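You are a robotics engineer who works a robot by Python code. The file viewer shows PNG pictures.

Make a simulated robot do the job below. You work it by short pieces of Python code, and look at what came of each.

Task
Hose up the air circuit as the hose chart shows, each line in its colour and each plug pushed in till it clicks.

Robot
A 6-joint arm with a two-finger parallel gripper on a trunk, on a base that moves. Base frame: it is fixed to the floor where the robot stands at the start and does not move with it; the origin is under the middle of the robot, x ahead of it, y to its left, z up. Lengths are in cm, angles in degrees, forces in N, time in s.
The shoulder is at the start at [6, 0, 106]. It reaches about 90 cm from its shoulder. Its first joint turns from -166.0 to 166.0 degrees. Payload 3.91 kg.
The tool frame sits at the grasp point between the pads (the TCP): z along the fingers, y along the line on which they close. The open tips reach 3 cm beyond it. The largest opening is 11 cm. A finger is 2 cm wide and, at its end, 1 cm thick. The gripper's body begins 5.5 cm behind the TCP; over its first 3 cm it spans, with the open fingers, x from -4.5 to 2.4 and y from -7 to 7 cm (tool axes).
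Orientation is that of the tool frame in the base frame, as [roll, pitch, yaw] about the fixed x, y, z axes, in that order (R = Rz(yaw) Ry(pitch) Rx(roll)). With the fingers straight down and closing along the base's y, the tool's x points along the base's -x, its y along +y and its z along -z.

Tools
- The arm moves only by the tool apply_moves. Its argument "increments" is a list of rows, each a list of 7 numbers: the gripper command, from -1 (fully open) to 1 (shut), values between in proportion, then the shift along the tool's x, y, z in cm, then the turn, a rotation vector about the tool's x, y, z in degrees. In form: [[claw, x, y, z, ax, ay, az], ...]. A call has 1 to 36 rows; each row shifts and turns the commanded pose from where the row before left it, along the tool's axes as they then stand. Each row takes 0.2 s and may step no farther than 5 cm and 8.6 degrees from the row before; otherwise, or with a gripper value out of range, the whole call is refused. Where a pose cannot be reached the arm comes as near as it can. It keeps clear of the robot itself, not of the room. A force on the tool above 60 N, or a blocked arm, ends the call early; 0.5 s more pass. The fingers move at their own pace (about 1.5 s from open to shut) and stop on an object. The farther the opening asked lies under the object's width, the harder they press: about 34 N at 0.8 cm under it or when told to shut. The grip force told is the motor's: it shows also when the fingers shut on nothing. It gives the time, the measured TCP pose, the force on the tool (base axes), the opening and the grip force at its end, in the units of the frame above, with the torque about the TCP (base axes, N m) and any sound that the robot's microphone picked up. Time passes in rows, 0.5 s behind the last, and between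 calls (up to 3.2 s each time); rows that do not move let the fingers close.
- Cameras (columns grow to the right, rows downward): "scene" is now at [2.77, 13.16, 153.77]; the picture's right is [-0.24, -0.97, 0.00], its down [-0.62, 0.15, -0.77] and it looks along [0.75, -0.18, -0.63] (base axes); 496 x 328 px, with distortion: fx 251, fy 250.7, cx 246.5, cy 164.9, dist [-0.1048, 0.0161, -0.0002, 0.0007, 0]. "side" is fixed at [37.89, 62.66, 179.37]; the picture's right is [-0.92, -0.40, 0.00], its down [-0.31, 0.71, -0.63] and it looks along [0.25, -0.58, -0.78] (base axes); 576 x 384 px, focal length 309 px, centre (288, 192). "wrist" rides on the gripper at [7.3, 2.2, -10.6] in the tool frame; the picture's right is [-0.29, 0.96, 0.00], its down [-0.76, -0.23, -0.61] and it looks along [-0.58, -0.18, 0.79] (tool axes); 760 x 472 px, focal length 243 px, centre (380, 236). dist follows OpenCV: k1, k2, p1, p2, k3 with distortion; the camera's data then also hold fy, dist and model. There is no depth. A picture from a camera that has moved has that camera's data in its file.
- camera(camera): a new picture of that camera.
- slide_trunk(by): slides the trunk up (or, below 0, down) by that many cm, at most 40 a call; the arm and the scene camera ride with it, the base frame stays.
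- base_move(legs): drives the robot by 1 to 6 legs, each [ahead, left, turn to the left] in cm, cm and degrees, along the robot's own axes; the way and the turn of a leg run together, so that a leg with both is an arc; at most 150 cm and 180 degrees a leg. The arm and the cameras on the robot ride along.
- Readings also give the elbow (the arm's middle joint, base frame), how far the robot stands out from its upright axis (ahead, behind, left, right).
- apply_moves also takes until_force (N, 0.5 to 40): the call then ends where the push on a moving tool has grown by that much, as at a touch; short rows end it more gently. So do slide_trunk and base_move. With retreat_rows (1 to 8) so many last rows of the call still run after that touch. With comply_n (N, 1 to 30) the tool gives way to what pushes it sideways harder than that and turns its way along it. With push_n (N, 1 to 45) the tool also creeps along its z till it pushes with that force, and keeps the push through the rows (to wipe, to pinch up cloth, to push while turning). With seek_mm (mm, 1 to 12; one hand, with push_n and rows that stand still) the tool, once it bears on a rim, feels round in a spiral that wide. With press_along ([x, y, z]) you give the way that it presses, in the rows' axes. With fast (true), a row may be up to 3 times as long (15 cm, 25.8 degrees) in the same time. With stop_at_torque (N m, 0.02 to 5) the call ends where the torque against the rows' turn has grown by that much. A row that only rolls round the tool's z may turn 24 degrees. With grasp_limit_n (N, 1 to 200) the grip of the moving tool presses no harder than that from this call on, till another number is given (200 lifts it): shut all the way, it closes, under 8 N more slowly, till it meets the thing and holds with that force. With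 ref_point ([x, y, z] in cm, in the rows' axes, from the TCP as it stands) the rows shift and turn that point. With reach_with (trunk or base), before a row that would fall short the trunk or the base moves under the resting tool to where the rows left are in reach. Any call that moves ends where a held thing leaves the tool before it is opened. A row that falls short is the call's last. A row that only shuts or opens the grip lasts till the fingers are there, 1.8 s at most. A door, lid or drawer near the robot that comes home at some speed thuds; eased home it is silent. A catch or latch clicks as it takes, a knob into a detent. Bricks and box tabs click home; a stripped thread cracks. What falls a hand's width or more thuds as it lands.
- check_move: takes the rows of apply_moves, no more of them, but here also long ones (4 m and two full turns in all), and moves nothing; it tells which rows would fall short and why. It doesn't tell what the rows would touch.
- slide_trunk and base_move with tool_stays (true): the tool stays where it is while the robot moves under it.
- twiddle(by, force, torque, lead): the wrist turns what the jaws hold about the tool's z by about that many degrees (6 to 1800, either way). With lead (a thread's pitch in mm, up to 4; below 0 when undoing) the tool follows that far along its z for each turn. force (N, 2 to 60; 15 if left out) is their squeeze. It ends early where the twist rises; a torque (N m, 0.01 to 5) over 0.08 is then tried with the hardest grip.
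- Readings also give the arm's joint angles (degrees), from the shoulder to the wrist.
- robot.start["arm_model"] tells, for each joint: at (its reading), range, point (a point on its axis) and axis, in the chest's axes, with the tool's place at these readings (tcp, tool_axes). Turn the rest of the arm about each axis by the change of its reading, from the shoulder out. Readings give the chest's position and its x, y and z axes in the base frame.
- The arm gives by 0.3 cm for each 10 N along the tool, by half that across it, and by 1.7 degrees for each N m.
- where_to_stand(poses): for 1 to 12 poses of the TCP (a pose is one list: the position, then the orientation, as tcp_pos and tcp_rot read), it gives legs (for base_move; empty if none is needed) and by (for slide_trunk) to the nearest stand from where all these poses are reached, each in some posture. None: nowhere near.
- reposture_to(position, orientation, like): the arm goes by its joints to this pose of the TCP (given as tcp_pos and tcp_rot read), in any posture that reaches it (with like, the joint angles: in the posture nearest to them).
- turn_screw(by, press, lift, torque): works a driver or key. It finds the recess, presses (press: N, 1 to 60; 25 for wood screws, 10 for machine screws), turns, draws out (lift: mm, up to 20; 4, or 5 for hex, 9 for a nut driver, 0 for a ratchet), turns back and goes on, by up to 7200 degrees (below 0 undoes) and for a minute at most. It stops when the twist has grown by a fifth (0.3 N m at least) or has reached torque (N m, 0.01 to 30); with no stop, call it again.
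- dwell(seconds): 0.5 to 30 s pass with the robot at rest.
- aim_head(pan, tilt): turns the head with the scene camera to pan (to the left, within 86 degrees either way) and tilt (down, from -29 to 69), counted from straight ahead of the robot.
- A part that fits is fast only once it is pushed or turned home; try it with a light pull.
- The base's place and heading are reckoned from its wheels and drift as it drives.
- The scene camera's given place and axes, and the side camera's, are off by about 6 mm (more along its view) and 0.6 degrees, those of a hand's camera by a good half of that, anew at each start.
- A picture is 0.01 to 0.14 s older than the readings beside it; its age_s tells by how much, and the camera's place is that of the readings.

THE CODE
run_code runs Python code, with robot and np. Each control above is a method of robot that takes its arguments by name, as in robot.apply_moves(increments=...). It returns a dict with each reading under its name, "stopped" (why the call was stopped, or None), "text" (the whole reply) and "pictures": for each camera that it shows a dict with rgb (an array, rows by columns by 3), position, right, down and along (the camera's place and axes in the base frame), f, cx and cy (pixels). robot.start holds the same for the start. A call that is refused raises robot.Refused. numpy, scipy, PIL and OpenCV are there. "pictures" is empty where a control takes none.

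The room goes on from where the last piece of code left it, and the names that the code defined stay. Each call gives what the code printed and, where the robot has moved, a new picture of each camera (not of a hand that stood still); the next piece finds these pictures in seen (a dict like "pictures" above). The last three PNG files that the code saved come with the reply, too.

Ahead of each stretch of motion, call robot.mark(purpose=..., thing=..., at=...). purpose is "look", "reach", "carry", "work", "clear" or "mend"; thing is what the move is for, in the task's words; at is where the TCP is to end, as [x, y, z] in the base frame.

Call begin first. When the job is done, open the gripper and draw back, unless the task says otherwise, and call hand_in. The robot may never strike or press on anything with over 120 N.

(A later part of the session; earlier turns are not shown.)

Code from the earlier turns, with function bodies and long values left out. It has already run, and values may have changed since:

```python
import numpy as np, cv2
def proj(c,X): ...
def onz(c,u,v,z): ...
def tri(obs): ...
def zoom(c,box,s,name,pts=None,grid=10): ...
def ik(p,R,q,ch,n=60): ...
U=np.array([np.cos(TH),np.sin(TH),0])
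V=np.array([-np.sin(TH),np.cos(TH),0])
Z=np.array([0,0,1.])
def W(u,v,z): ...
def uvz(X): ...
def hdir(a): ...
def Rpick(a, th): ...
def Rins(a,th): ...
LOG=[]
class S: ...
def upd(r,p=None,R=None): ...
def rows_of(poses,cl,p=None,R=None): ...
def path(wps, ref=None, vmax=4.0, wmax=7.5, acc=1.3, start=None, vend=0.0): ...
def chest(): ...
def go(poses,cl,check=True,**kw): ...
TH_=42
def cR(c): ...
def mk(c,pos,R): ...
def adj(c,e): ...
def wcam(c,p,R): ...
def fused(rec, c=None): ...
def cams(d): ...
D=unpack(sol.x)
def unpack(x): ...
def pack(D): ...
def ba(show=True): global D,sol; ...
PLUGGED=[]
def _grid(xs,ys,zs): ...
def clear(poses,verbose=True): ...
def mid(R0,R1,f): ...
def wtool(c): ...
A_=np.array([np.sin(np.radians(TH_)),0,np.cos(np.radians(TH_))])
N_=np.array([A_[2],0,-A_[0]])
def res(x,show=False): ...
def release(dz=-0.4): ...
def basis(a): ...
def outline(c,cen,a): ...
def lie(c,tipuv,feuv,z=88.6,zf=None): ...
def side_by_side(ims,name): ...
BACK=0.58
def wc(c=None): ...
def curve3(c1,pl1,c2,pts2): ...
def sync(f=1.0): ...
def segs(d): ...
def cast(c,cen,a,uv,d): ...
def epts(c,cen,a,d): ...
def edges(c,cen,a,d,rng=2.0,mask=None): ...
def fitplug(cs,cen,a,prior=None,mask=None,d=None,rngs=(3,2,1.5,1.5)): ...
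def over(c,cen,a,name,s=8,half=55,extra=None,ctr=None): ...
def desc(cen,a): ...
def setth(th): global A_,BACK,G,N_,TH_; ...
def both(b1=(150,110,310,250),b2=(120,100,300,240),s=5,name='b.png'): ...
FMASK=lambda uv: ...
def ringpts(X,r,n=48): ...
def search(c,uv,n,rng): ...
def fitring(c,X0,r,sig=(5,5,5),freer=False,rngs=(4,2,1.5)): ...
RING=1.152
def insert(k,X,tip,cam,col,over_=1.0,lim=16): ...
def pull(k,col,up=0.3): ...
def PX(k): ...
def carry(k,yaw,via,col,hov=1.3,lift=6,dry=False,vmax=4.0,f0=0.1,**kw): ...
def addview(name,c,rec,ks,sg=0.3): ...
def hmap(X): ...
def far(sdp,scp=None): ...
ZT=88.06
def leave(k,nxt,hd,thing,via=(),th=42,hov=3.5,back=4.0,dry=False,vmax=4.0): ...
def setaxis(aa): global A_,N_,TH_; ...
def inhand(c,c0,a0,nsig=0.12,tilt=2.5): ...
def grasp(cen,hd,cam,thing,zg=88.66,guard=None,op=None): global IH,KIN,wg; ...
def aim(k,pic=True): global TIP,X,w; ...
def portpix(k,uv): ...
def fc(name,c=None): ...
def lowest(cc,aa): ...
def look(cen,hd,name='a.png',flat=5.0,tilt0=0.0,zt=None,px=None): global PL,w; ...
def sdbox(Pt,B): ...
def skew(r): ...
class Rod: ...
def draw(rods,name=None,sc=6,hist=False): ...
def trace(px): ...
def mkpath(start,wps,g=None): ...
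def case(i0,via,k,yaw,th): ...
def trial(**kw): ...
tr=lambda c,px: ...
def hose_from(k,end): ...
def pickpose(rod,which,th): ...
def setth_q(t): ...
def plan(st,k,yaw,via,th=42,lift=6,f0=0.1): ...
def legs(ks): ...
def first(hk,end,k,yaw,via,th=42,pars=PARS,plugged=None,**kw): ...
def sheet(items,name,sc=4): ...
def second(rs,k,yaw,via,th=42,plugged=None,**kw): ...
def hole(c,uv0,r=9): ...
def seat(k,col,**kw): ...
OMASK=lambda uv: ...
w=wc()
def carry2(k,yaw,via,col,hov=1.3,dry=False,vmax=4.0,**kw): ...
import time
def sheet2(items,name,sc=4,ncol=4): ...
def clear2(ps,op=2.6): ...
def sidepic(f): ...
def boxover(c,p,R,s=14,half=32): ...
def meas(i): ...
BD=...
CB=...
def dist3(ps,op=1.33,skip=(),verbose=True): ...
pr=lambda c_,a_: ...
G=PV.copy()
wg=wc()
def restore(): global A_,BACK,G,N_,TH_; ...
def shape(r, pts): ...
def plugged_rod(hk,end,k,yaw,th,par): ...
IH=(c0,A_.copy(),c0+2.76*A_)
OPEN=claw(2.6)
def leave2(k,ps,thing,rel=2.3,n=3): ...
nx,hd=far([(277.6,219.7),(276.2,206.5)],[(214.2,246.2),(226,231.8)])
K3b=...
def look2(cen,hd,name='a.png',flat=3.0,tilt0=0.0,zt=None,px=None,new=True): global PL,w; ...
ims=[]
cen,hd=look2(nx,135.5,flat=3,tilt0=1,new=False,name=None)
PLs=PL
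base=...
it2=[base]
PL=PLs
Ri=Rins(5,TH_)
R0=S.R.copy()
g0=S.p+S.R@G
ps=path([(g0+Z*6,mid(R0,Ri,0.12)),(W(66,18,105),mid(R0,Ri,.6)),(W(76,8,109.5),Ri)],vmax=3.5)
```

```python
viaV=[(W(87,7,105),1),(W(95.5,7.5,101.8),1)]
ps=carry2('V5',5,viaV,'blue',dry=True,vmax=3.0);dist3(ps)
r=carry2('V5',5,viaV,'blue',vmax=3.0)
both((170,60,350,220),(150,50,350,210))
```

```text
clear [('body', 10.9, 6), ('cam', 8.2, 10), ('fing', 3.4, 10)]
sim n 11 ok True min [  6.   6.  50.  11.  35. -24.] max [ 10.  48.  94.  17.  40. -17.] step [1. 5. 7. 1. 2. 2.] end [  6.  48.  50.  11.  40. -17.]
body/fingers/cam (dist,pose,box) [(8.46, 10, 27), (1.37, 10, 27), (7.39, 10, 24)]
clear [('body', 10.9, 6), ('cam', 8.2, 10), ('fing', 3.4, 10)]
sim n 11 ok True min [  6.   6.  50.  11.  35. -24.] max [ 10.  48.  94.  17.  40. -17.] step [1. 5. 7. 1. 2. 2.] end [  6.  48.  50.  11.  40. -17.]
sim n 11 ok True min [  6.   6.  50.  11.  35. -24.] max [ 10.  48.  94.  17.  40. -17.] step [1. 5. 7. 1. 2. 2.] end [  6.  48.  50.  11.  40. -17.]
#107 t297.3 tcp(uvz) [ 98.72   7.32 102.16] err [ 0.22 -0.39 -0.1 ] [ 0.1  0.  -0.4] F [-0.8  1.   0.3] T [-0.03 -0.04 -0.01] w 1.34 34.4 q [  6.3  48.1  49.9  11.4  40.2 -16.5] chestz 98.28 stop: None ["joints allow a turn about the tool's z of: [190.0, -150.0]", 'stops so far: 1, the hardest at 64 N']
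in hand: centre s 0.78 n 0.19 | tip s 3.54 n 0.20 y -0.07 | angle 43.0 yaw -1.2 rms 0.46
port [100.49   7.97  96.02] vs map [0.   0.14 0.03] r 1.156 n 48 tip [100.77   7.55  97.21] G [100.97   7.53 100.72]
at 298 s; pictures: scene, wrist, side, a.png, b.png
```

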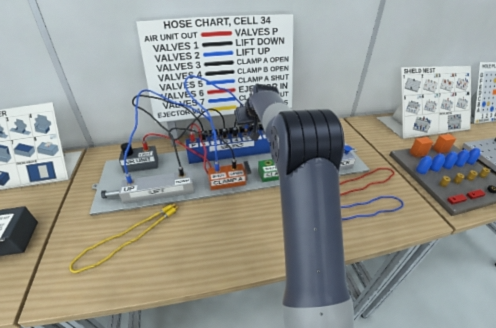

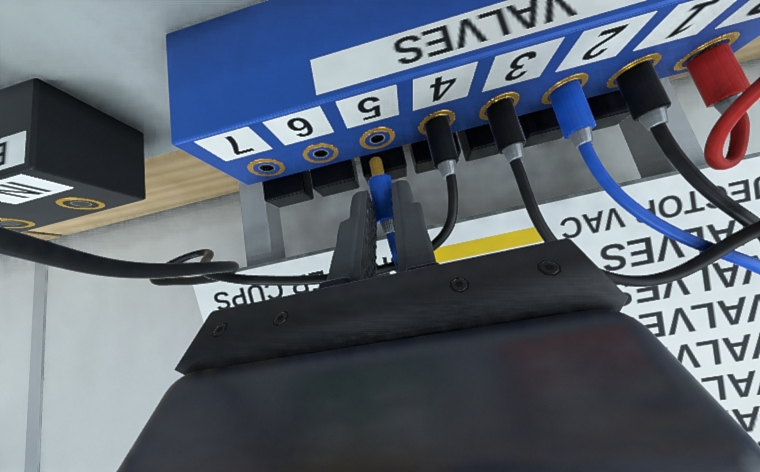

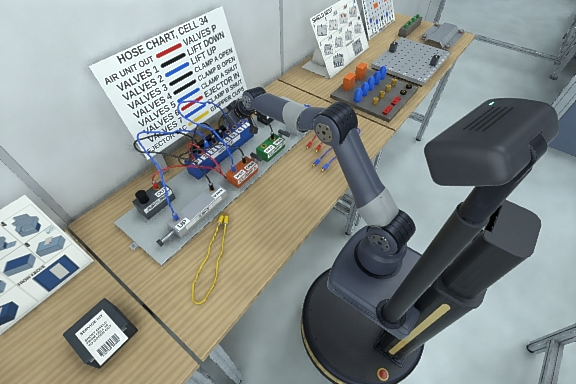

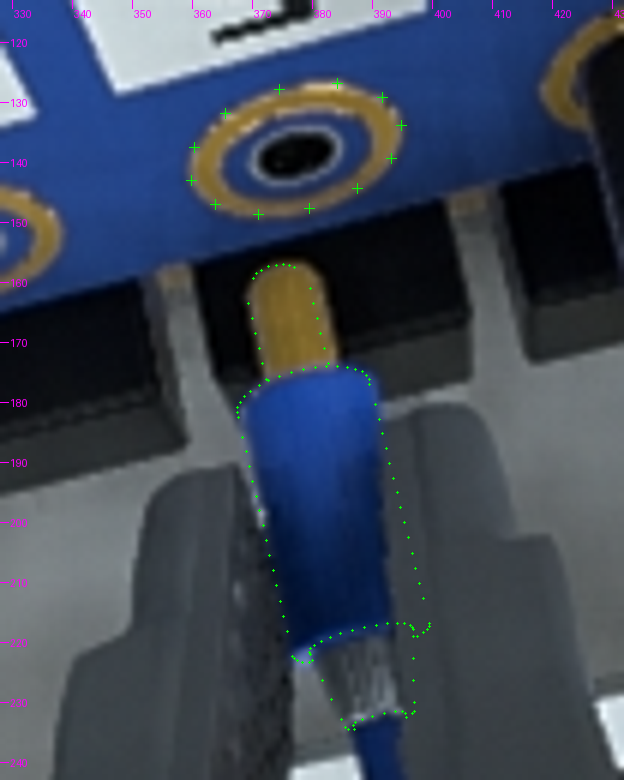

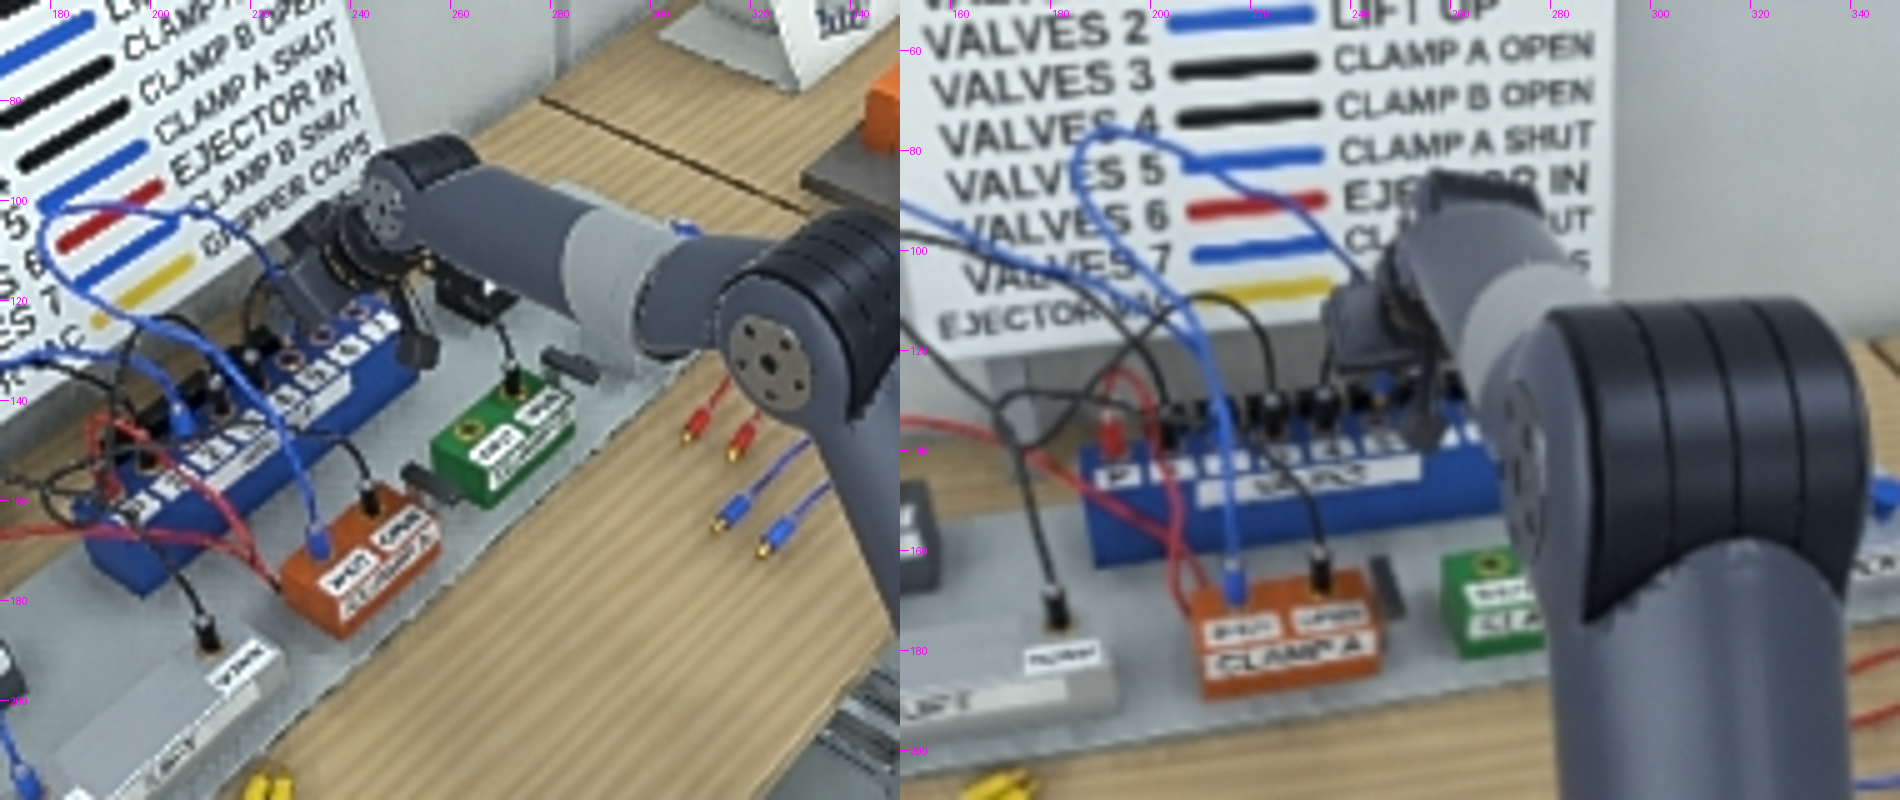

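```python
r=seat('V5','blue',over_=0.9)
```

```text
shift [-0.43  0.41  0.  ] height 1.19
sim n 13 ok True min [  6.  47.  50.  11.  35. -18.] max [  6.  49.  55.  12.  40. -16.] step [0. 1. 2. 0. 1. 0.] end [  6.  49.  55.  12.  35. -18.]
#108 t300.6 tcp(uvz) [98.17  7.71 99.54] err [ 0.11 -0.41  0.77] [ 0.4 -1.1 -0.3] F [-0.5  0.6 14.1] T [ 0.06 -0.19  0.02] w 1.34 33.7 q [  6.   48.2  54.7  13.   34.4 -18.1] chestz 98.3 stop: None ["joints allow a turn about the tool's z of: [190.0, -150.0]", 'heard: snap', 'stops so far: 1, the hardest at 64 N']
short of seat by -0.07
#109 t301.6 tcp(uvz) [98.31  7.71 99.69] err [ 0.24 -0.41 -0.33] [ 0.4  0.  -0.3] F [ 1.3  1.1 -4.1] T [0.01 0.   0.01] w 1.34 34.0 q [  6.   48.3  53.7  12.3  36.4 -17.3] chestz 98.19 stop: None ["joints allow a turn about the tool's z of: [190.0, -150.0]", 'stops so far: 1, the hardest at 64 N']
rose by 0.15
at 302 s; pictures: scene, wrist, side, a.png
```

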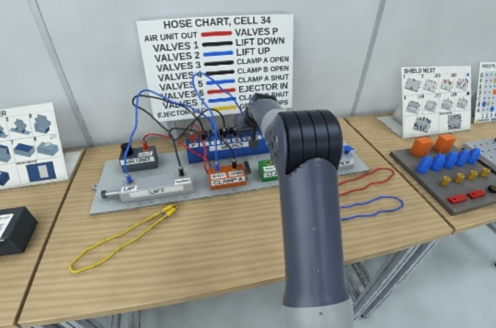

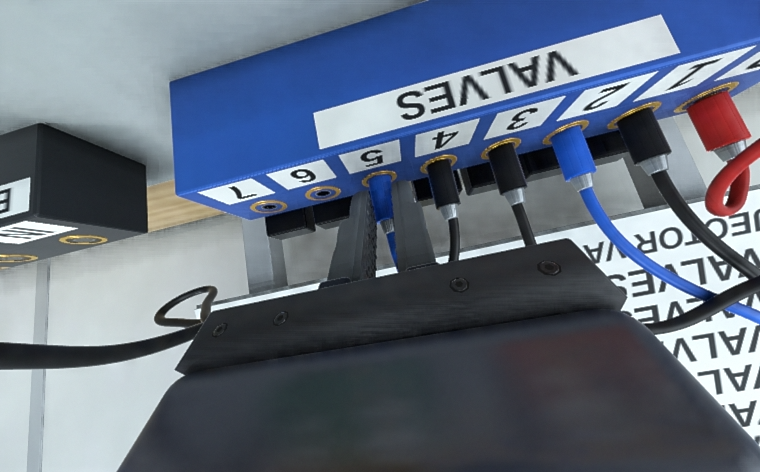

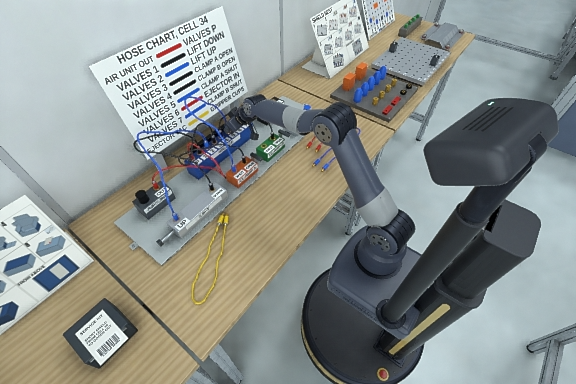

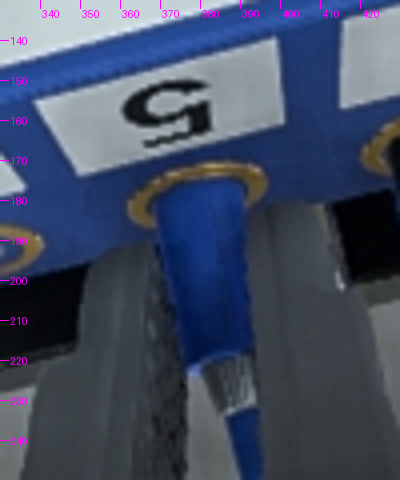

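```python
SAVE=(TH_,G.copy(),A_.copy(),N_.copy(),BACK);LEFT=['b3','r2']
print(uvz(chest()[0]) if isinstance(chest(),tuple) else chest())
setth_q(42)
for k in('IN','VAC','V6','V7'):
  for yaw in(-70,-50,-30,-15,0,15,30,45):
    Ri=Rins(yaw,42);p=PX(k)+Z*4.7-Ri@G
    q,e=ik(p,Ri,np.array([15,50,50,0,40,0.]),chest(),n=150);print(k,yaw,q.round(),round(e,2),end=' ');dist3([(p-Z*2.7,Ri)],2.3)
restore()
```

```text
[21.29367614 12.07789122 98.19      ]
IN -70 [ 10.  78.  -7. -35.  86.  56.] 1.29 body/fingers/cam (dist,pose,box) [(3.92, 0, 17), (0.67, 0, 16), (3.48, 0, 13)]
IN -50 [ 13.  62.  24. -28.  61.  44.] 0.0 body/fingers/cam (dist,pose,box) [(4.81, 0, 13), (0.67, 0, 16), (4.93, 0, 12)]
IN -30 [ 18.  57.  35. -12.  47.  17.] 0.0 body/fingers/cam (dist,pose,box) [(5.95, 0, 12), (0.67, 0, 16), (3.35, 0, 26)]
IN -15 [21. 56. 36.  6. 46. -8.] 0.0 body/fingers/cam (dist,pose,box) [(6.81, 0, 16), (0.67, 0, 16), (4.39, 0, 26)]
IN 0 [ 25.  59.  32.  21.  52. -32.] 0.0 body/fingers/cam (dist,pose,box) [(7.16, 0, 16), (0.67, 0, 16), (5.73, 0, 9)]
IN 15 [ 28.  65.  20.  30.  65. -48.] 0.0 body/fingers/cam (dist,pose,box) [(6.4, 0, 16), (0.67, 0, 16), (3.24, 0, 11)]
IN 30 [ 30.  78.  -7.  35.  85. -56.] 1.17 body/fingers/cam (dist,pose,box) [(6.05, 0, 16), (0.67, 0, 16), (3.03, 0, 11)]
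IN 45 [ 32.  77.  -3.  39.  93. -70.] 4.78 body/fingers/cam (dist,pose,box) [(6.05, 0, 16), (0.67, 0, 16), (3.67, 0, 11)]
VAC -70 [ 15.  82. -14. -32.  85.  50.] 2.6 body/fingers/cam (dist,pose,box) [(3.97, 0, 17), (0.54, 0, 16), (4.3, 0, 13)]
VAC -50 [ 19.  68.  13. -23.  63.  36.] 0.0 body/fingers/cam (dist,pose,box) [(5.92, 0, 16), (0.54, 0, 16), (5.63, 0, 26)]
VAC -30 [23. 62. 25. -6. 51.  9.] 0.0 body/fingers/cam (dist,pose,box) [(5.92, 0, 16), (0.54, 0, 16), (5.71, 0, 9)]
VAC -15 [ 27.  63.  24.  10.  52. -15.] 0.01 body/fingers/cam (dist,pose,box) [(6.24, 0, 16), (0.54, 0, 16), (4.02, 0, 11)]
VAC 0 [ 30.  68.  15.  22.  62. -34.] 0.0 body/fingers/cam (dist,pose,box) [(7.0, 0, 16), (0.54, 0, 16), (2.58, 0, 11)]
VAC 15 [ 33.  83. -16.  30.  83. -43.] 1.13 body/fingers/cam (dist,pose,box) [(6.67, 0, 16), (0.54, 0, 16), (2.61, 0, 11)]
VAC 30 [ 35.  81. -10.  36.  87. -58.] 4.38 body/fingers/cam (dist,pose,box) [(6.51, 0, 16), (0.54, 0, 16), (3.25, 0, 11)]
VAC 45 [ 36.  80.  -8.  38.  96. -72.] 8.47 body/fingers/cam (dist,pose,box) [(6.49, 0, 16), (0.54, 0, 16), (4.47, 0, 11)]
V6 -70 [ -6.  83. -18. -41. 100.  63.] 0.64 body/fingers/cam (dist,pose,box) [(2.28, 0, 27), (-0.38, 0, 29), (1.69, 0, 23)]
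V6 -50 [ -3.  58.  30. -36.  68.  61.] 0.0 body/fingers/cam (dist,pose,box) [(2.42, 0, 27), (-0.57, 0, 29), (5.25, 0, 28)]
V6 -30 [  0.  51.  45. -26.  50.  41.] 0.0 body/fingers/cam (dist,pose,box) [(3.78, 0, 27), (-0.14, 0, 29), (3.82, 0, 24)]
V6 -15 [  4.  48.  49. -11.  42.  17.] 0.0 body/fingers/cam (dist,pose,box) [(5.21, 0, 27), (0.25, 0, 29), (4.68, 0, 24)]
V6 0 [  8.  48.  50.   8.  41. -12.] 0.0 body/fingers/cam (dist,pose,box) [(6.35, 0, 29), (0.58, 0, 12), (5.8, 0, 7)]
V6 15 [ 12.  50.  46.  24.  48. -37.] 0.0 body/fingers/cam (dist,pose,box) [(6.44, 0, 12), (0.58, 0, 12), (3.91, 0, 26)]
V6 30 [ 15.  55.  37.  33.  60. -55.] 0.0 body/fingers/cam (dist,pose,box) [(6.1, 0, 12), (0.23, 0, 13), (3.46, 0, 26)]
V6 45 [ 18.  63.  21.  38.  76. -65.] 0.0 body/fingers/cam (dist,pose,box) [(5.99, 0, 12), (-0.08, 0, 13), (4.27, 0, 26)]
V7 -70 [ -2.  85. -24. -40. 100.  59.] 0.16 body/fingers/cam (dist,pose,box) [(2.28, 0, 29), (-0.17, 0, 13), (1.69, 0, 25)]
V7 -50 [ -0.  58.  31. -34.  65.  58.] 0.0 body/fingers/cam (dist,pose,box) [(2.42, 0, 29), (-0.08, 0, 13), (5.2, 0, 24)]
V7 -30 [  4.  51.  44. -23.  48.  36.] 0.0 body/fingers/cam (dist,pose,box) [(3.78, 0, 29), (0.25, 0, 13), (4.95, 0, 24)]
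V7 -15 [ 8. 49. 48. -7. 41. 11.] 0.01 body/fingers/cam (dist,pose,box) [(5.21, 0, 29), (0.58, 0, 12), (5.96, 0, 7)]
V7 0 [ 12.  49.  48.  12.  42. -17.] 0.0 body/fingers/cam (dist,pose,box) [(6.45, 0, 29), (0.58, 0, 12), (3.98, 0, 26)]
V7 15 [ 16.  52.  43.  26.  51. -41.] 0.01 body/fingers/cam (dist,pose,box) [(6.88, 0, 12), (0.58, 0, 12), (3.32, 0, 26)]
V7 30 [ 19.  57.  33.  34.  64. -57.] 0.0 body/fingers/cam (dist,pose,box) [(6.75, 0, 12), (0.25, 0, 13), (4.05, 0, 26)]
V7 45 [ 21.  67.  13.  38.  81. -65.] 0.01 body/fingers/cam (dist,pose,box) [(6.74, 0, 26), (-0.08, 0, 13), (5.64, 0, 26)]
at 302 s; pictures: none, as the robot has not moved
```

```python
def rate(r,verbose=False):
    Nn=r.nodes();a=r.R[-1][:,0];c=Nn[-1]-2.76*a
    hd=np.degrees(np.arctan2(a[1],a[0]));tilt=-np.degrees(np.arcsin(a[2]))
    for th in range(38,90,4):
        phi=th+tilt
        if phi>110: break
        setth_q(th);R=Rpick(hd,phi);g=W(*(c-0.55*a));p=g-R@G
        d=dist3([(p,R)],2.3,verbose=False)
        if d[0][0]>0.3 and d[1][0]>-0.05 and d[2][0]>0.5: return th
    return 99
PARS3=[dict(EI=17,mu=0.38,kt=0.45,wl=0.005,mp=0.085),dict(EI=16,mu=0.35,kt=0.8,wl=0.005,mp=0.06),dict(EI=17,mu=0.25,kt=0.4),dict(EI=20,mu=0.3,kt=1.2,wl=0.005,mp=0.05)]
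t0=time.time();items=[]
cases=[('a',-45,[((77,-13,102),.5),((90,-13,105),.95)]),('a',-15,[((77,-13,102),.5),((90,-13,105),.95)]),('a',15,[((77,-13,102),.5),((90,-15,105),.95)]),('a',-45,[((76,-2,102),.5),((88,-6,108),.95)]),
       ('a',-30,[((76,-22,102),.4),((90,-24,106),.9)]),('a',10,[((76,-22,102),.4),((90,-24,106),.9)]),('b',-45,[((73,-13,102),.5),((90,-13,105),.95)]),('b',-10,[((73,-13,102),.5),((90,-13,105),.95)])]
for end,yaw,via in cases:
    rs=first('r2',end,'IN',yaw,via,pars=PARS3);items.append(rs);print('   min theta',[rate(r) for r in rs])
sheet2(items,'a.png');restore();print(time.time()-t0)
```

```text
r2 a IN -45 [[70.7, -11.7, 89.1, 136.3, 13.9], [72.8, -12.2, 89.2, 130.5, 16.7], [73.0, -12.7, 89.2, 131.4, 16.9], [76.8, -14.1, 89.5, 117.5, 24.6]] min u 67.1
   min theta [38, 38, 38, 42]
r2 a IN -15 [[71.9, -13.0, 89.2, 134.8, 16.3], [73.0, -12.1, 89.2, 129.3, 16.4], [74.0, -14.4, 89.2, 130.1, 18.1], [75.6, -14.8, 89.5, 124.4, 23.7]] min u 66.9
   min theta [38, 38, 38, 38]
r2 a IN 15 [[73.1, -14.5, 89.3, 130.5, 19.1], [73.2, -14.3, 89.3, 129.3, 19.3], [75.1, -17.1, 89.4, 129.8, 23.3], [75.3, -15.8, 89.5, 127.3, 23.8]] min u 67.0
   min theta [38, 38, 42, 38]
r2 a IN -45 [[72.3, -5.9, 89.1, 124.8, 11.8], [76.7, -5.6, 89.2, 110.5, 16.5], [75.0, -7.2, 89.2, 122.7, 17.6], [79.1, -7.8, 89.8, 109.7, 32.4]] min u 61.9
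   min theta [42, 38, 38, 38]
r2 a IN -30 [[75.8, -24.6, 89.0, 155.4, 7.3], [75.7, -24.9, 88.9, 158.8, 3.7], [77.7, -25.5, 89.1, 157.4, 13.7], [79.5, -26.6, 89.2, 164.6, 15.1]] min u 69.6
   min theta [70, 74, 74, 99]
r2 a IN 10 [[75.8, -24.8, 89.0, 157.5, 7.4], [76.5, -25.8, 88.9, 164.4, 2.8], [77.7, -25.7, 89.1, 159.3, 13.1], [79.5, -26.8, 89.2, 168.1, 13.9]] min u 69.5
   min theta [70, 78, 74, 99]
r2 b IN -45 [[74.8, -9.0, 89.0, 118.0, 10.6], [76.5, -9.9, 89.1, 112.2, 11.5], [75.6, -11.9, 89.2, 120.1, 18.7], [79.8, -15.4, 91.1, 137.1, 49.4]] min u 69.8
   min theta [42, 42, 42, 99]
r2 b IN -10 [[74.6, -9.1, 89.0, 118.4, 10.1], [77.2, -8.8, 89.3, 110.8, 20.5], [75.1, -11.8, 89.2, 119.9, 16.7], [80.0, -15.4, 90.8, -179.0, 67.3]] min u 69.5
   min theta [42, 38, 38, 38]
99.5170407295227
at 302 s; pictures: a.png
```

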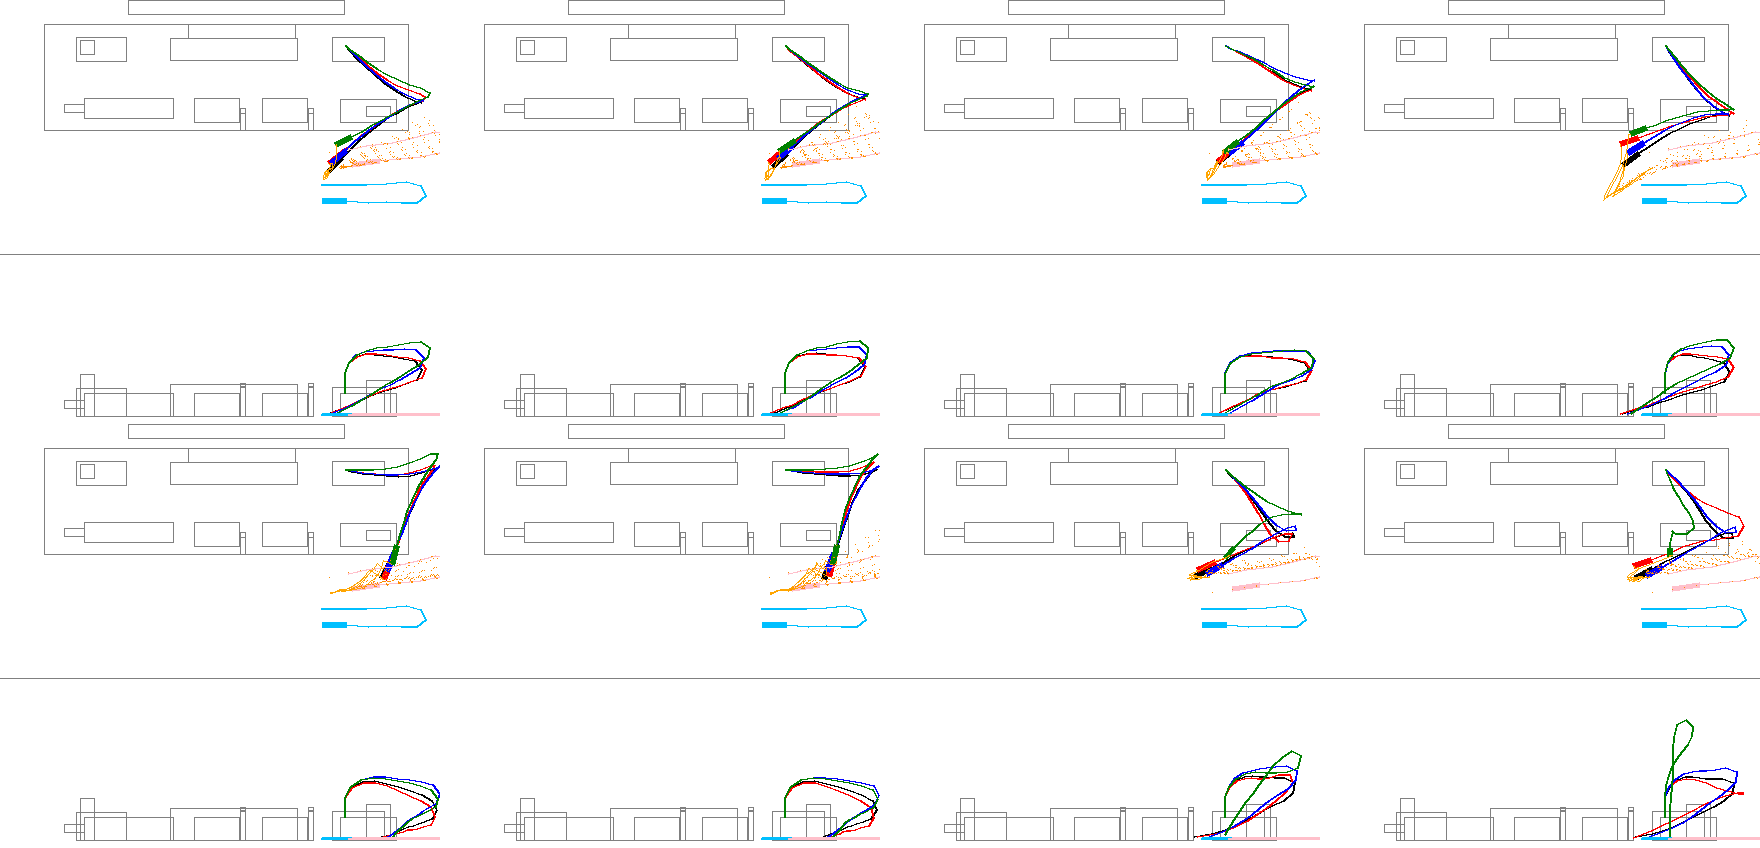

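```python
nx=W(74.08,-12.65,88.78);hd=94
via=[(W(87,6.8,107),0.0),(W(76.5,2,106),0.3),(W(74,-8.5,98.5),0.85)]
ps=leave('V5',nx,hd,"red hose (VALVES 6 line), first plug",via=via,th=42,hov=3.0,back=6,dry=True);dist3(ps[2:],2.6)
for p_,R_ in ps: 
    X_=uvz(p_+np.vstack([BD,CB])@R_.T);Kb=uvz(np.array(K3b));print(round(float(np.linalg.norm(X_[:,None]-Kb[None],axis=2).min()),1),end=' ')
t=robot.check_move(increments=rows_of(ps,OPEN))['text'];print(t);assert t=='every row is in reach'
r=leave2('V5',ps,"red hose (VALVES 6 line), first plug",rel=2.3)
cen,hd=look2(nx,hd,flat=0.5)
both((130,60,340,210),(130,50,360,210))
```

```text
G [-0.62  0.    2.58] BACK 0.57
clear [('body', 7.3, 22), ('cam', 7.6, 0), ('fing', 3.1, 0)]
sim n 24 ok True min [  6.  17.  37.  12.  36. -23.] max [ 41.  64.  82.  35. 113.  49.] step [2. 6. 7. 2. 6. 5.] end [ 41.  64.  37.  35. 113.  49.]
body/fingers/cam (dist,pose,box) [(2.38, 21, 6), (3.16, 21, 0), (9.54, 0, 7)]
2.8 3.0 4.5 6.8 9.9 12.3 14.4 15.4 16.2 16.7 16.8 16.4 15.9 15.0 14.0 13.0 12.4 12.1 12.3 12.6 13.2 14.5 15.4 15.9 every row is in reach
#110 t302.5 tcp(uvz) [98.25  7.74 99.64] err [ 0.18 -0.38 -0.03] [ 0.2 -0.3 -0.4] F [ 0.1  0.  -0.8] T [-0.01  0.01  0.01] w 2.31 0.0 q [  5.9  48.2  54.2  12.3  35.6 -17.5] chestz 98.21 stop: None ["joints allow a turn about the tool's z of: [190.0, -150.0]", 'stops so far: 1, the hardest at 64 N']
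sim n 24 ok True min [  6.  17.  37.  12.  36. -23.] max [ 41.  64.  82.  35. 113.  49.] step [2. 6. 7. 2. 6. 5.] end [ 41.  64.  37.  35. 113.  49.]
#111 t308.2 tcp(uvz) [ 74.22 -14.96  93.56] err [-0.   -0.24 -0.41] [ 0.3 -0.4 -0.4] F [ 1.3  0.  -0.2] T [0.02 0.01 0.  ] w 2.65 0.1 q [ 41.8  64.2  37.3  35.2 112.5  48.5] chestz 98.3 stop: None ["joints allow a turn about the tool's z of: [120.0, -220.0]", 'stops so far: 1, the hardest at 64 N']
centre [ 74.08 -12.66  88.78] heading 100.0 tilt(tip down) -0.1 rms 0.45 n 74
at 308 s; pictures: scene, wrist, side, a.png
```

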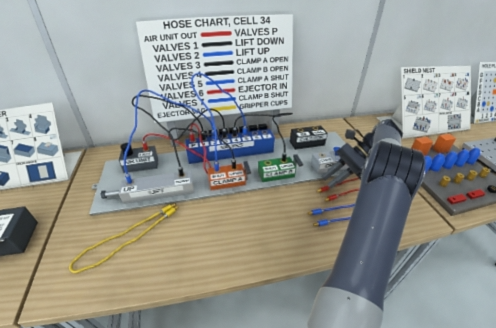

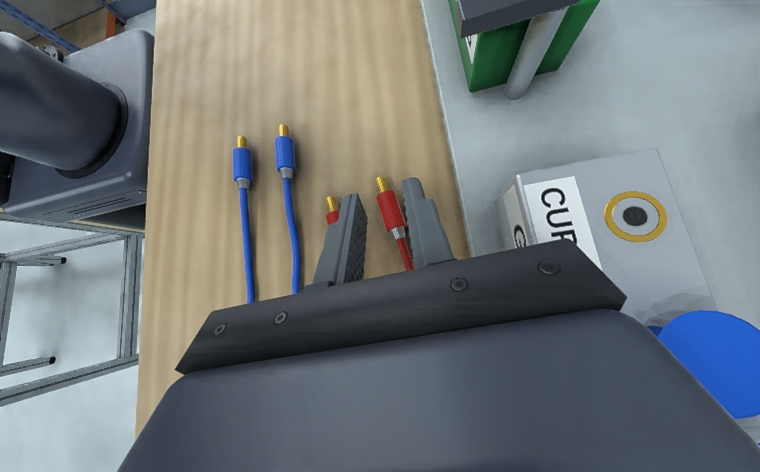

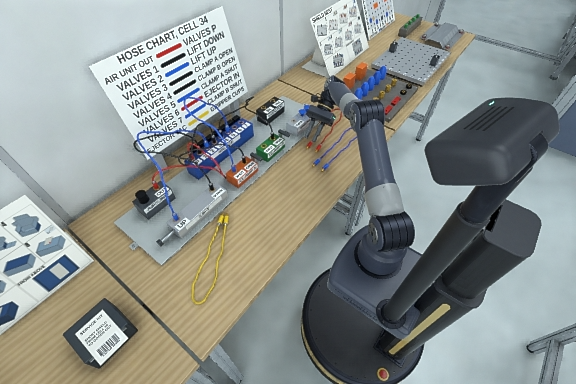

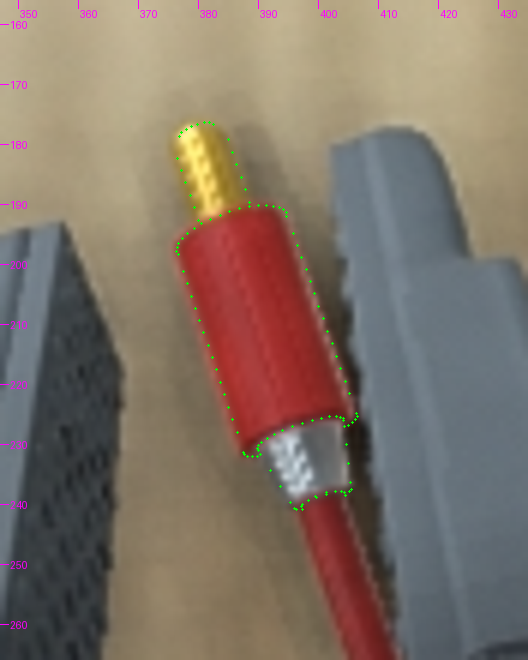

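```python
for h_ in(95,97,99):
  for th in(42,46,50):
    setth_q(th);Rg=Rpick(h_,th);g=cen-BACK*hdir(h_);g[2]=88.66;p=g-Rg@G
    q,e=ik(p,Rg,np.array([42,64,37,35,112,48.]),chest(),n=100);print(h_,th,q.round(),round(e,2),end=' ');dist3([(p,Rg)],2.6)
A=onz(w,521,174,93.7);B=onz(w,657,150,93.7);print('GRIPPER block corners',uvz(A).round(2),uvz(B).round(2),'cup',uvz(onz(w,660,350,97)).round(1),uvz(onz(w,712,312,97)).round(1))
```

```text
95 42 [ 41.  66.  38.  34. 111.  46.] 0.0 body/fingers/cam (dist,pose,box) [(0.77, 0, 6), (0.04, 0, 0), (7.04, 0, 11)]
95 46 [ 40.  64.  40.  31. 107.  46.] 0.0 body/fingers/cam (dist,pose,box) [(0.85, 0, 6), (0.04, 0, 0), (7.5, 0, 11)]
95 50 [ 40.  62.  43.  28. 104.  45.] 0.0 body/fingers/cam (dist,pose,box) [(0.91, 0, 6), (0.04, 0, 0), (8.02, 0, 11)]
97 42 [ 41.  67.  36.  33. 112.  45.] 0.0 body/fingers/cam (dist,pose,box) [(0.48, 0, 6), (0.04, 0, 0), (6.91, 0, 11)]
97 46 [ 40.  65.  39.  30. 109.  45.] 0.0 body/fingers/cam (dist,pose,box) [(0.6, 0, 6), (0.04, 0, 0), (7.42, 0, 11)]
97 50 [ 39.  62.  41.  28. 105.  44.] 0.0 body/fingers/cam (dist,pose,box) [(0.68, 0, 6), (0.04, 0, 0), (7.97, 0, 11)]
99 42 [ 40.  68.  34.  32. 114.  44.] 0.0 body/fingers/cam (dist,pose,box) [(0.2, 0, 6), (0.04, 0, 0), (6.79, 0, 11)]
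99 46 [ 40.  66.  37.  29. 110.  44.] 0.0 body/fingers/cam (dist,pose,box) [(0.36, 0, 6), (0.04, 0, 0), (7.34, 0, 11)]
99 50 [ 39.  63.  40.  27. 107.  43.] 0.0 body/fingers/cam (dist,pose,box) [(0.46, 0, 6), (0.04, 0, 0), (7.93, 0, 11)]
GRIPPER block corners [ 81.19 -13.47  93.7 ] [ 86.72 -13.61  93.7 ] cup [ 82.2 -20.6  97. ] [ 83.8 -19.7  97. ]
at 308 s; pictures: none, as the robot has not moved
```

```python
setth(46)
r=grasp(cen,96,w,"red hose (VALVES 6 line), first plug",guard=6)
over(wtool(wg),IH[0],IH[1],'a.png',s=6,half=65,ctr=(380,178))
viaIN=[(W(76,-11.5,103),.5),(W(90,-12.5,105),.95)]
ps=carry('IN',-20,viaIN,'red',dry=True,vmax=3.0,lift=7);dist3(ps);dist3(ps[3:]);print(len(ps))
for p_,R_ in ps: 
    X_=uvz(p_+np.vstack([BD,CB])@R_.T);Kb=uvz(np.array(K3b));print(round(float(np.linalg.norm(X_[:,None]-Kb[None],axis=2).min()),1),end=' ')
print(robot.check_move(increments=rows_of(ps,1.0))['text'])
```

```text
G [-0.59  0.    2.61] BACK 0.59
clear [('body', 5.0, 3), ('cam', 15.0, 3), ('fing', 0.3, 3)]
sim n 4 ok True min [ 40.  63.  37.  30. 108.  45.] max [ 42.  64.  39.  35. 112.  48.] step [1. 1. 1. 3. 2. 2.] end [ 40.  64.  39.  30. 108.  45.]
#112 t309.8 tcp(uvz) [ 74.28 -14.66  90.79] err [-0.03 -0.17 -0.46] [ 0.6 -0.2 -0.5] F [-0.2  0.1  0.5] T [ 0.04 -0.   -0.01] w 2.61 0.0 q [ 40.5  64.8  39.   30.8 108.5  45.4] chestz 98.31 stop: None ["joints allow a turn about the tool's z of: [120.0, -210.0]", 'stops so far: 1, the hardest at 64 N']
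#113 t310.3 tcp(uvz) [ 74.26 -14.69  90.8 ] err [-0.05 -0.2  -0.45] [ 0.6 -0.2 -0.5] F [-0.5 -0.  -0.2] T [ 0.05 -0.01  0.01] w 1.36 33.9 q [ 40.5  64.8  38.9  30.8 108.6  45.4] chestz 98.3 stop: None ['mean force: [0.2, -0.06, 0.68]', "joints allow a turn about the tool's z of: [120.0, -210.0]", 'stops so far: 1, the hardest at 64 N']
G [ 74.15 -13.34  88.61]
by kinematics: s 0.68 n 0.17 angle 45.8
in hand: centre s 0.73 n 0.10 | tip s 3.49 n 0.15 y 0.04 | angle 46.9 yaw 1.2 rms 0.41
clear [('body', 11.7, 0), ('cam', 5.9, 18), ('fing', 3.4, 18)]
sim n 21 ok True min [20. 29. 39. -0. 37.  0.] max [ 40.  65.  68.  31. 109.  45.] step [1. 5. 5. 3. 7. 4.] end [20. 54. 42. -0. 38.  1.]
body/fingers/cam (dist,pose,box) [(1.02, 0, 6), (1.11, 0, 0), (5.42, 20, 26)]
body/fingers/cam (dist,pose,box) [(7.39, 0, 11), (3.43, 17, 16), (5.42, 17, 26)]
21
14.8 14.7 14.8 14.8 14.7 14.8 14.9 15.0 15.0 14.9 14.4 13.6 12.5 11.1 9.5 7.9 6.7 5.6 4.0 2.9 2.6 every row is in reach
at 310 s; pictures: scene, wrist, side, a.png
```

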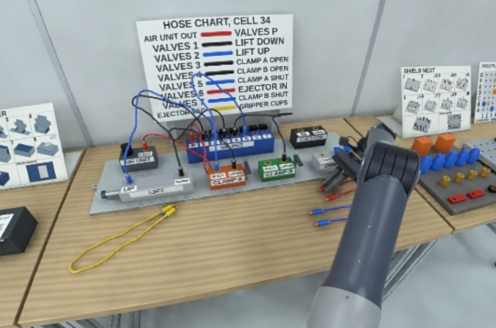

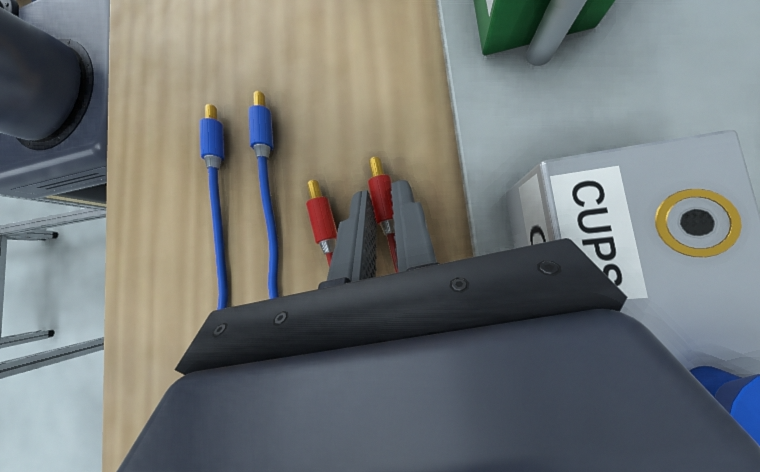

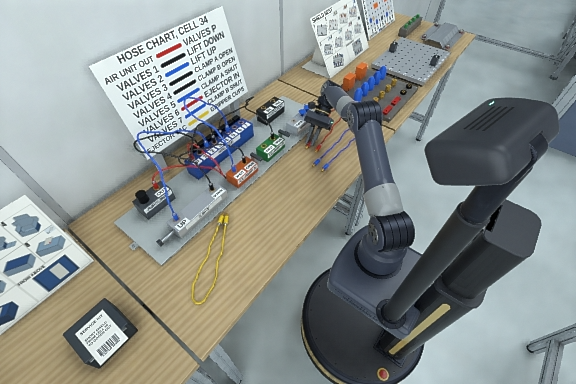

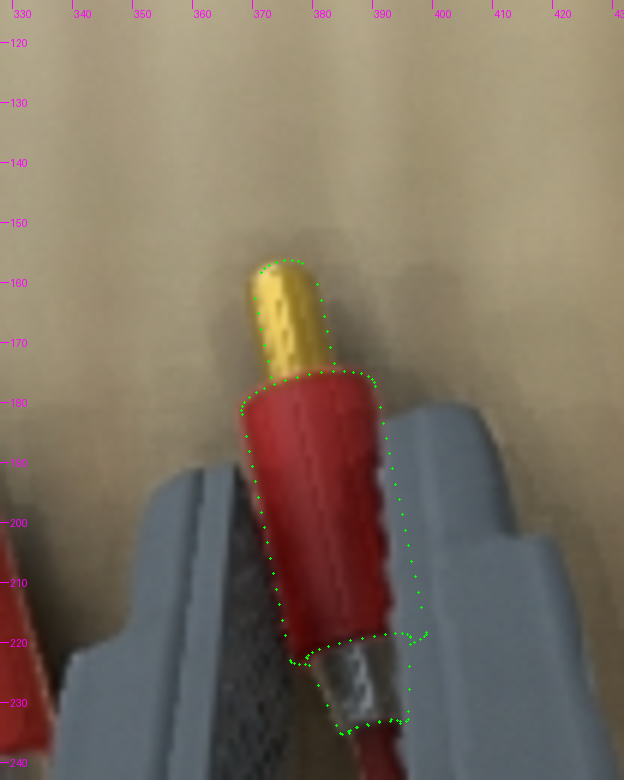

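```python
r=carry('IN',-20,viaIN,'red',vmax=3.0,lift=7)
both((230,50,390,200),(250,80,440,230))
```

```text
clear [('body', 11.7, 0), ('cam', 5.9, 18), ('fing', 3.4, 18)]
sim n 21 ok True min [20. 29. 39. -0. 37.  0.] max [ 40.  65.  68.  31. 109.  45.] step [1. 5. 5. 3. 7. 4.] end [20. 54. 42. -0. 38.  1.]
sim n 21 ok True min [20. 29. 39. -0. 37.  0.] max [ 40.  65.  68.  31. 109.  45.] step [1. 5. 5. 3. 7. 4.] end [20. 54. 42. -0. 38.  1.]
#114 t315.0 tcp(uvz) [ 98.55 -13.91 100.99] err [ 0.09 -0.31 -0.29] [ 0.4 -0.  -0.7] F [ 0.5 -0.1 -0.1] T [ 0.04  0.01 -0.01] w 1.36 34.3 q [20.4 54.9 41.   0.  37.9  0.7] chestz 98.31 stop: None ["joints allow a turn about the tool's z of: [170.0, -170.0]", 'stops so far: 1, the hardest at 64 N']
in hand: centre s 0.72 n 0.13 | tip s 3.48 n 0.12 y 0.03 | angle 46.2 yaw 0.5 rms 0.43
port [100.53 -14.3   95.07] vs map [-0.   -0.   -0.05] r 1.177 n 48 tip [100.67 -14.67  96.16] G [100.77 -14.79  99.64]
at 315 s; pictures: scene, wrist, side, a.png, b.png
```

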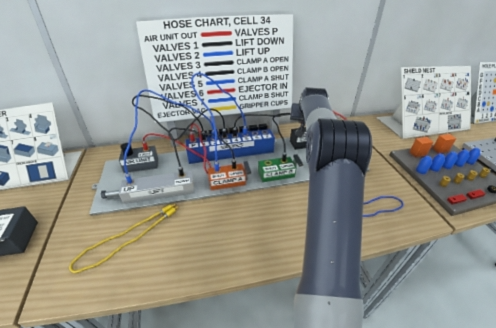

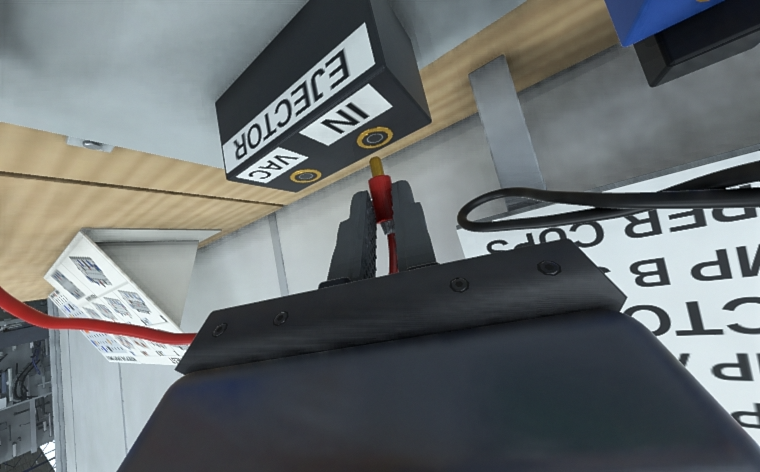

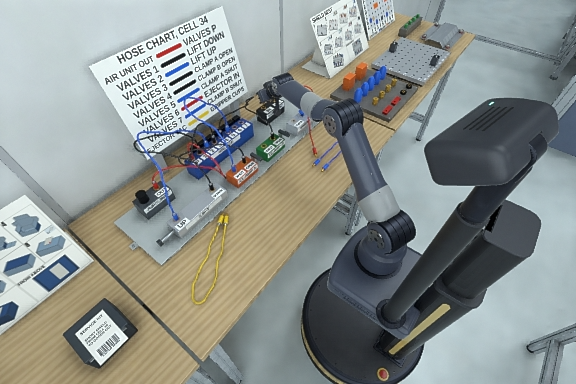

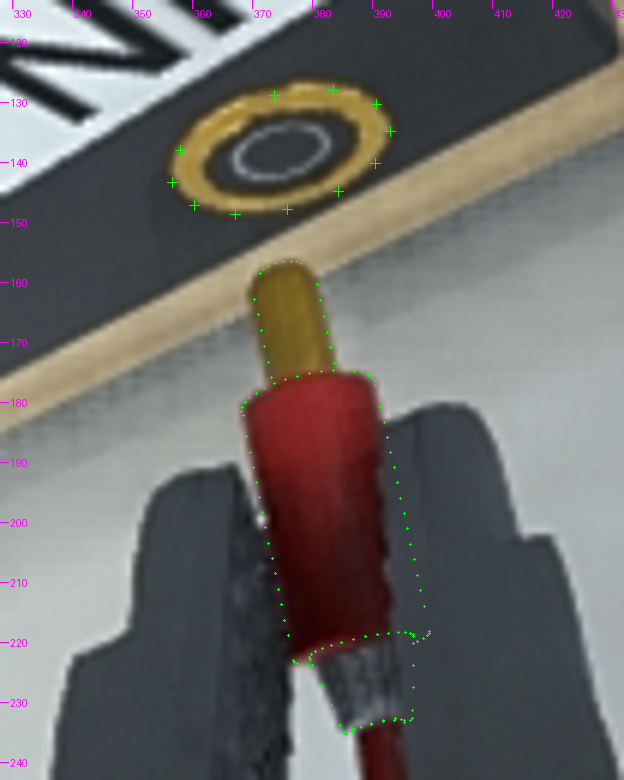

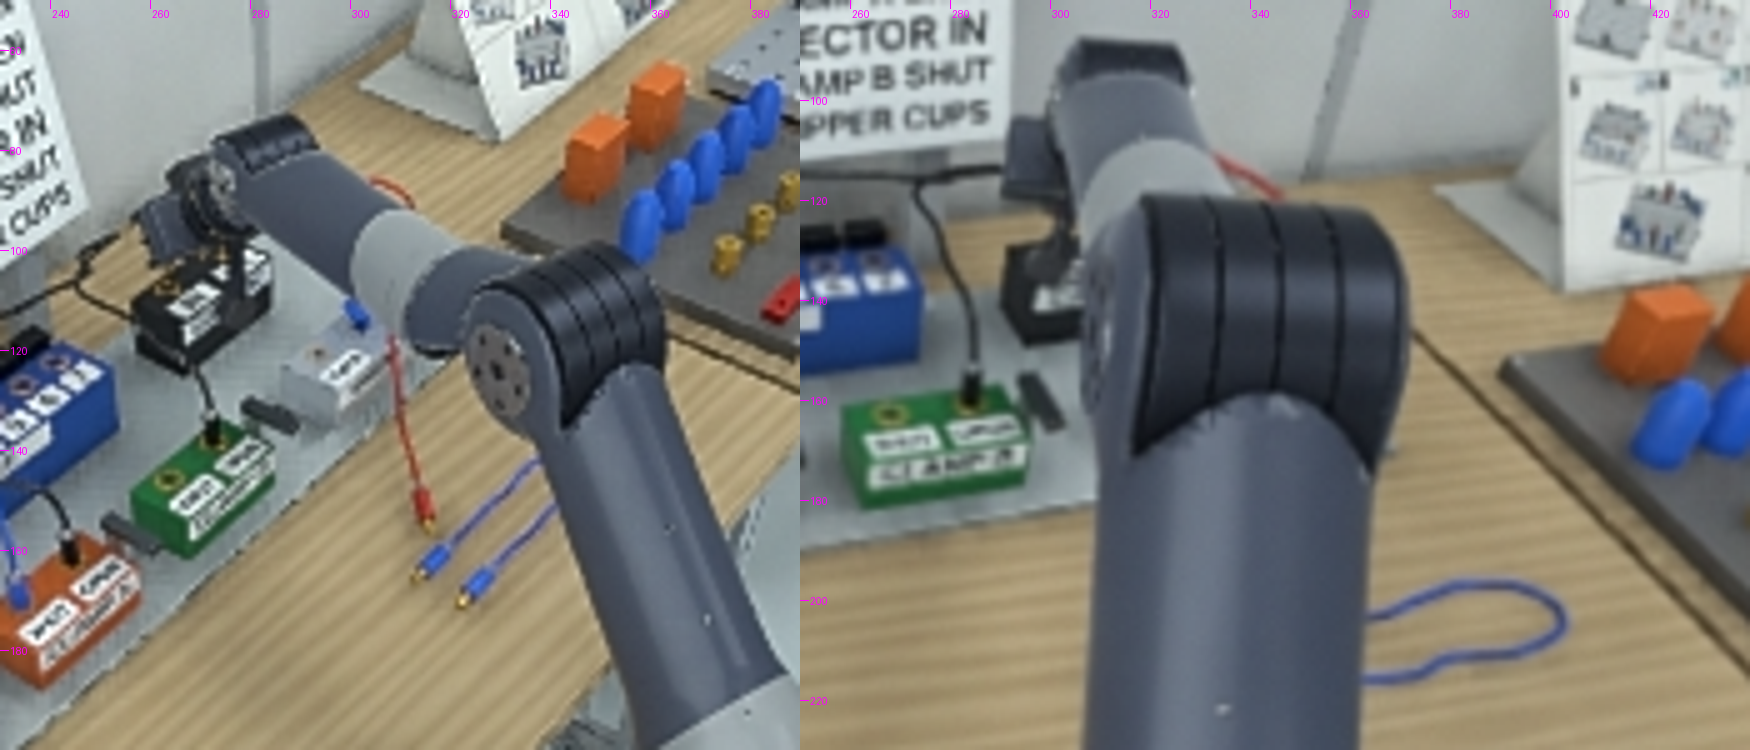

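```python
def oldw(i):
    c=LOG[i]['pics']['wrist'];p,R=fused(LOG[i],c);return adj(wcam(c,p,R),D['wrist'])
views={}
for i in(95,96,106,107,108,109,114):
    try: views[i]=oldw(i)
    except Exception as e: print(i,e)
ims=[]
obs={'IN':[],'VAC':[]}
for i,c in views.items():
    for k in('IN','VAC'):
        uv=proj(c,PX(k))
        if 20<uv[0]<740 and 20<uv[1]<300:
            Xr,rr,n=fitring(c,PX(k),RING,sig=(0.3,0.3,0.3),rngs=(4,3,2,1.5))
            print(i,k,uv.round(1),proj(c,Xr).round(1),uvz(Xr).round(2),n)
            if n>30: obs[k].append((c,*proj(c,Xr)))
            if k=='IN': ims.append(zoom(c,(int(uv[0])-35,int(uv[1])-25,int(uv[0])+35,int(uv[1])+25),5,None,pts=proj(c,ringpts(Xr,RING,12))))
side_by_side(ims,'a.png')
for k in obs:
    Xt,e=tri(obs[k]);print(k,uvz(Xt).round(2),e,uvz(PX(k)).round(2))
print(RING)
```

```text
95 'wrist'
96 'wrist'
106 'wrist'
107 'wrist'
108 'wrist'
109 'wrist'
114 'wrist'
Traceback (most recent call last):
  File "code157", line 17, in <module>
    side_by_side(ims,'a.png')
    ~~~~~~~~~~~~^^^^^^^^^^^^^
ValueError: max() iterable argument is empty
at 315 s; pictures: none, as the robot has not moved
```

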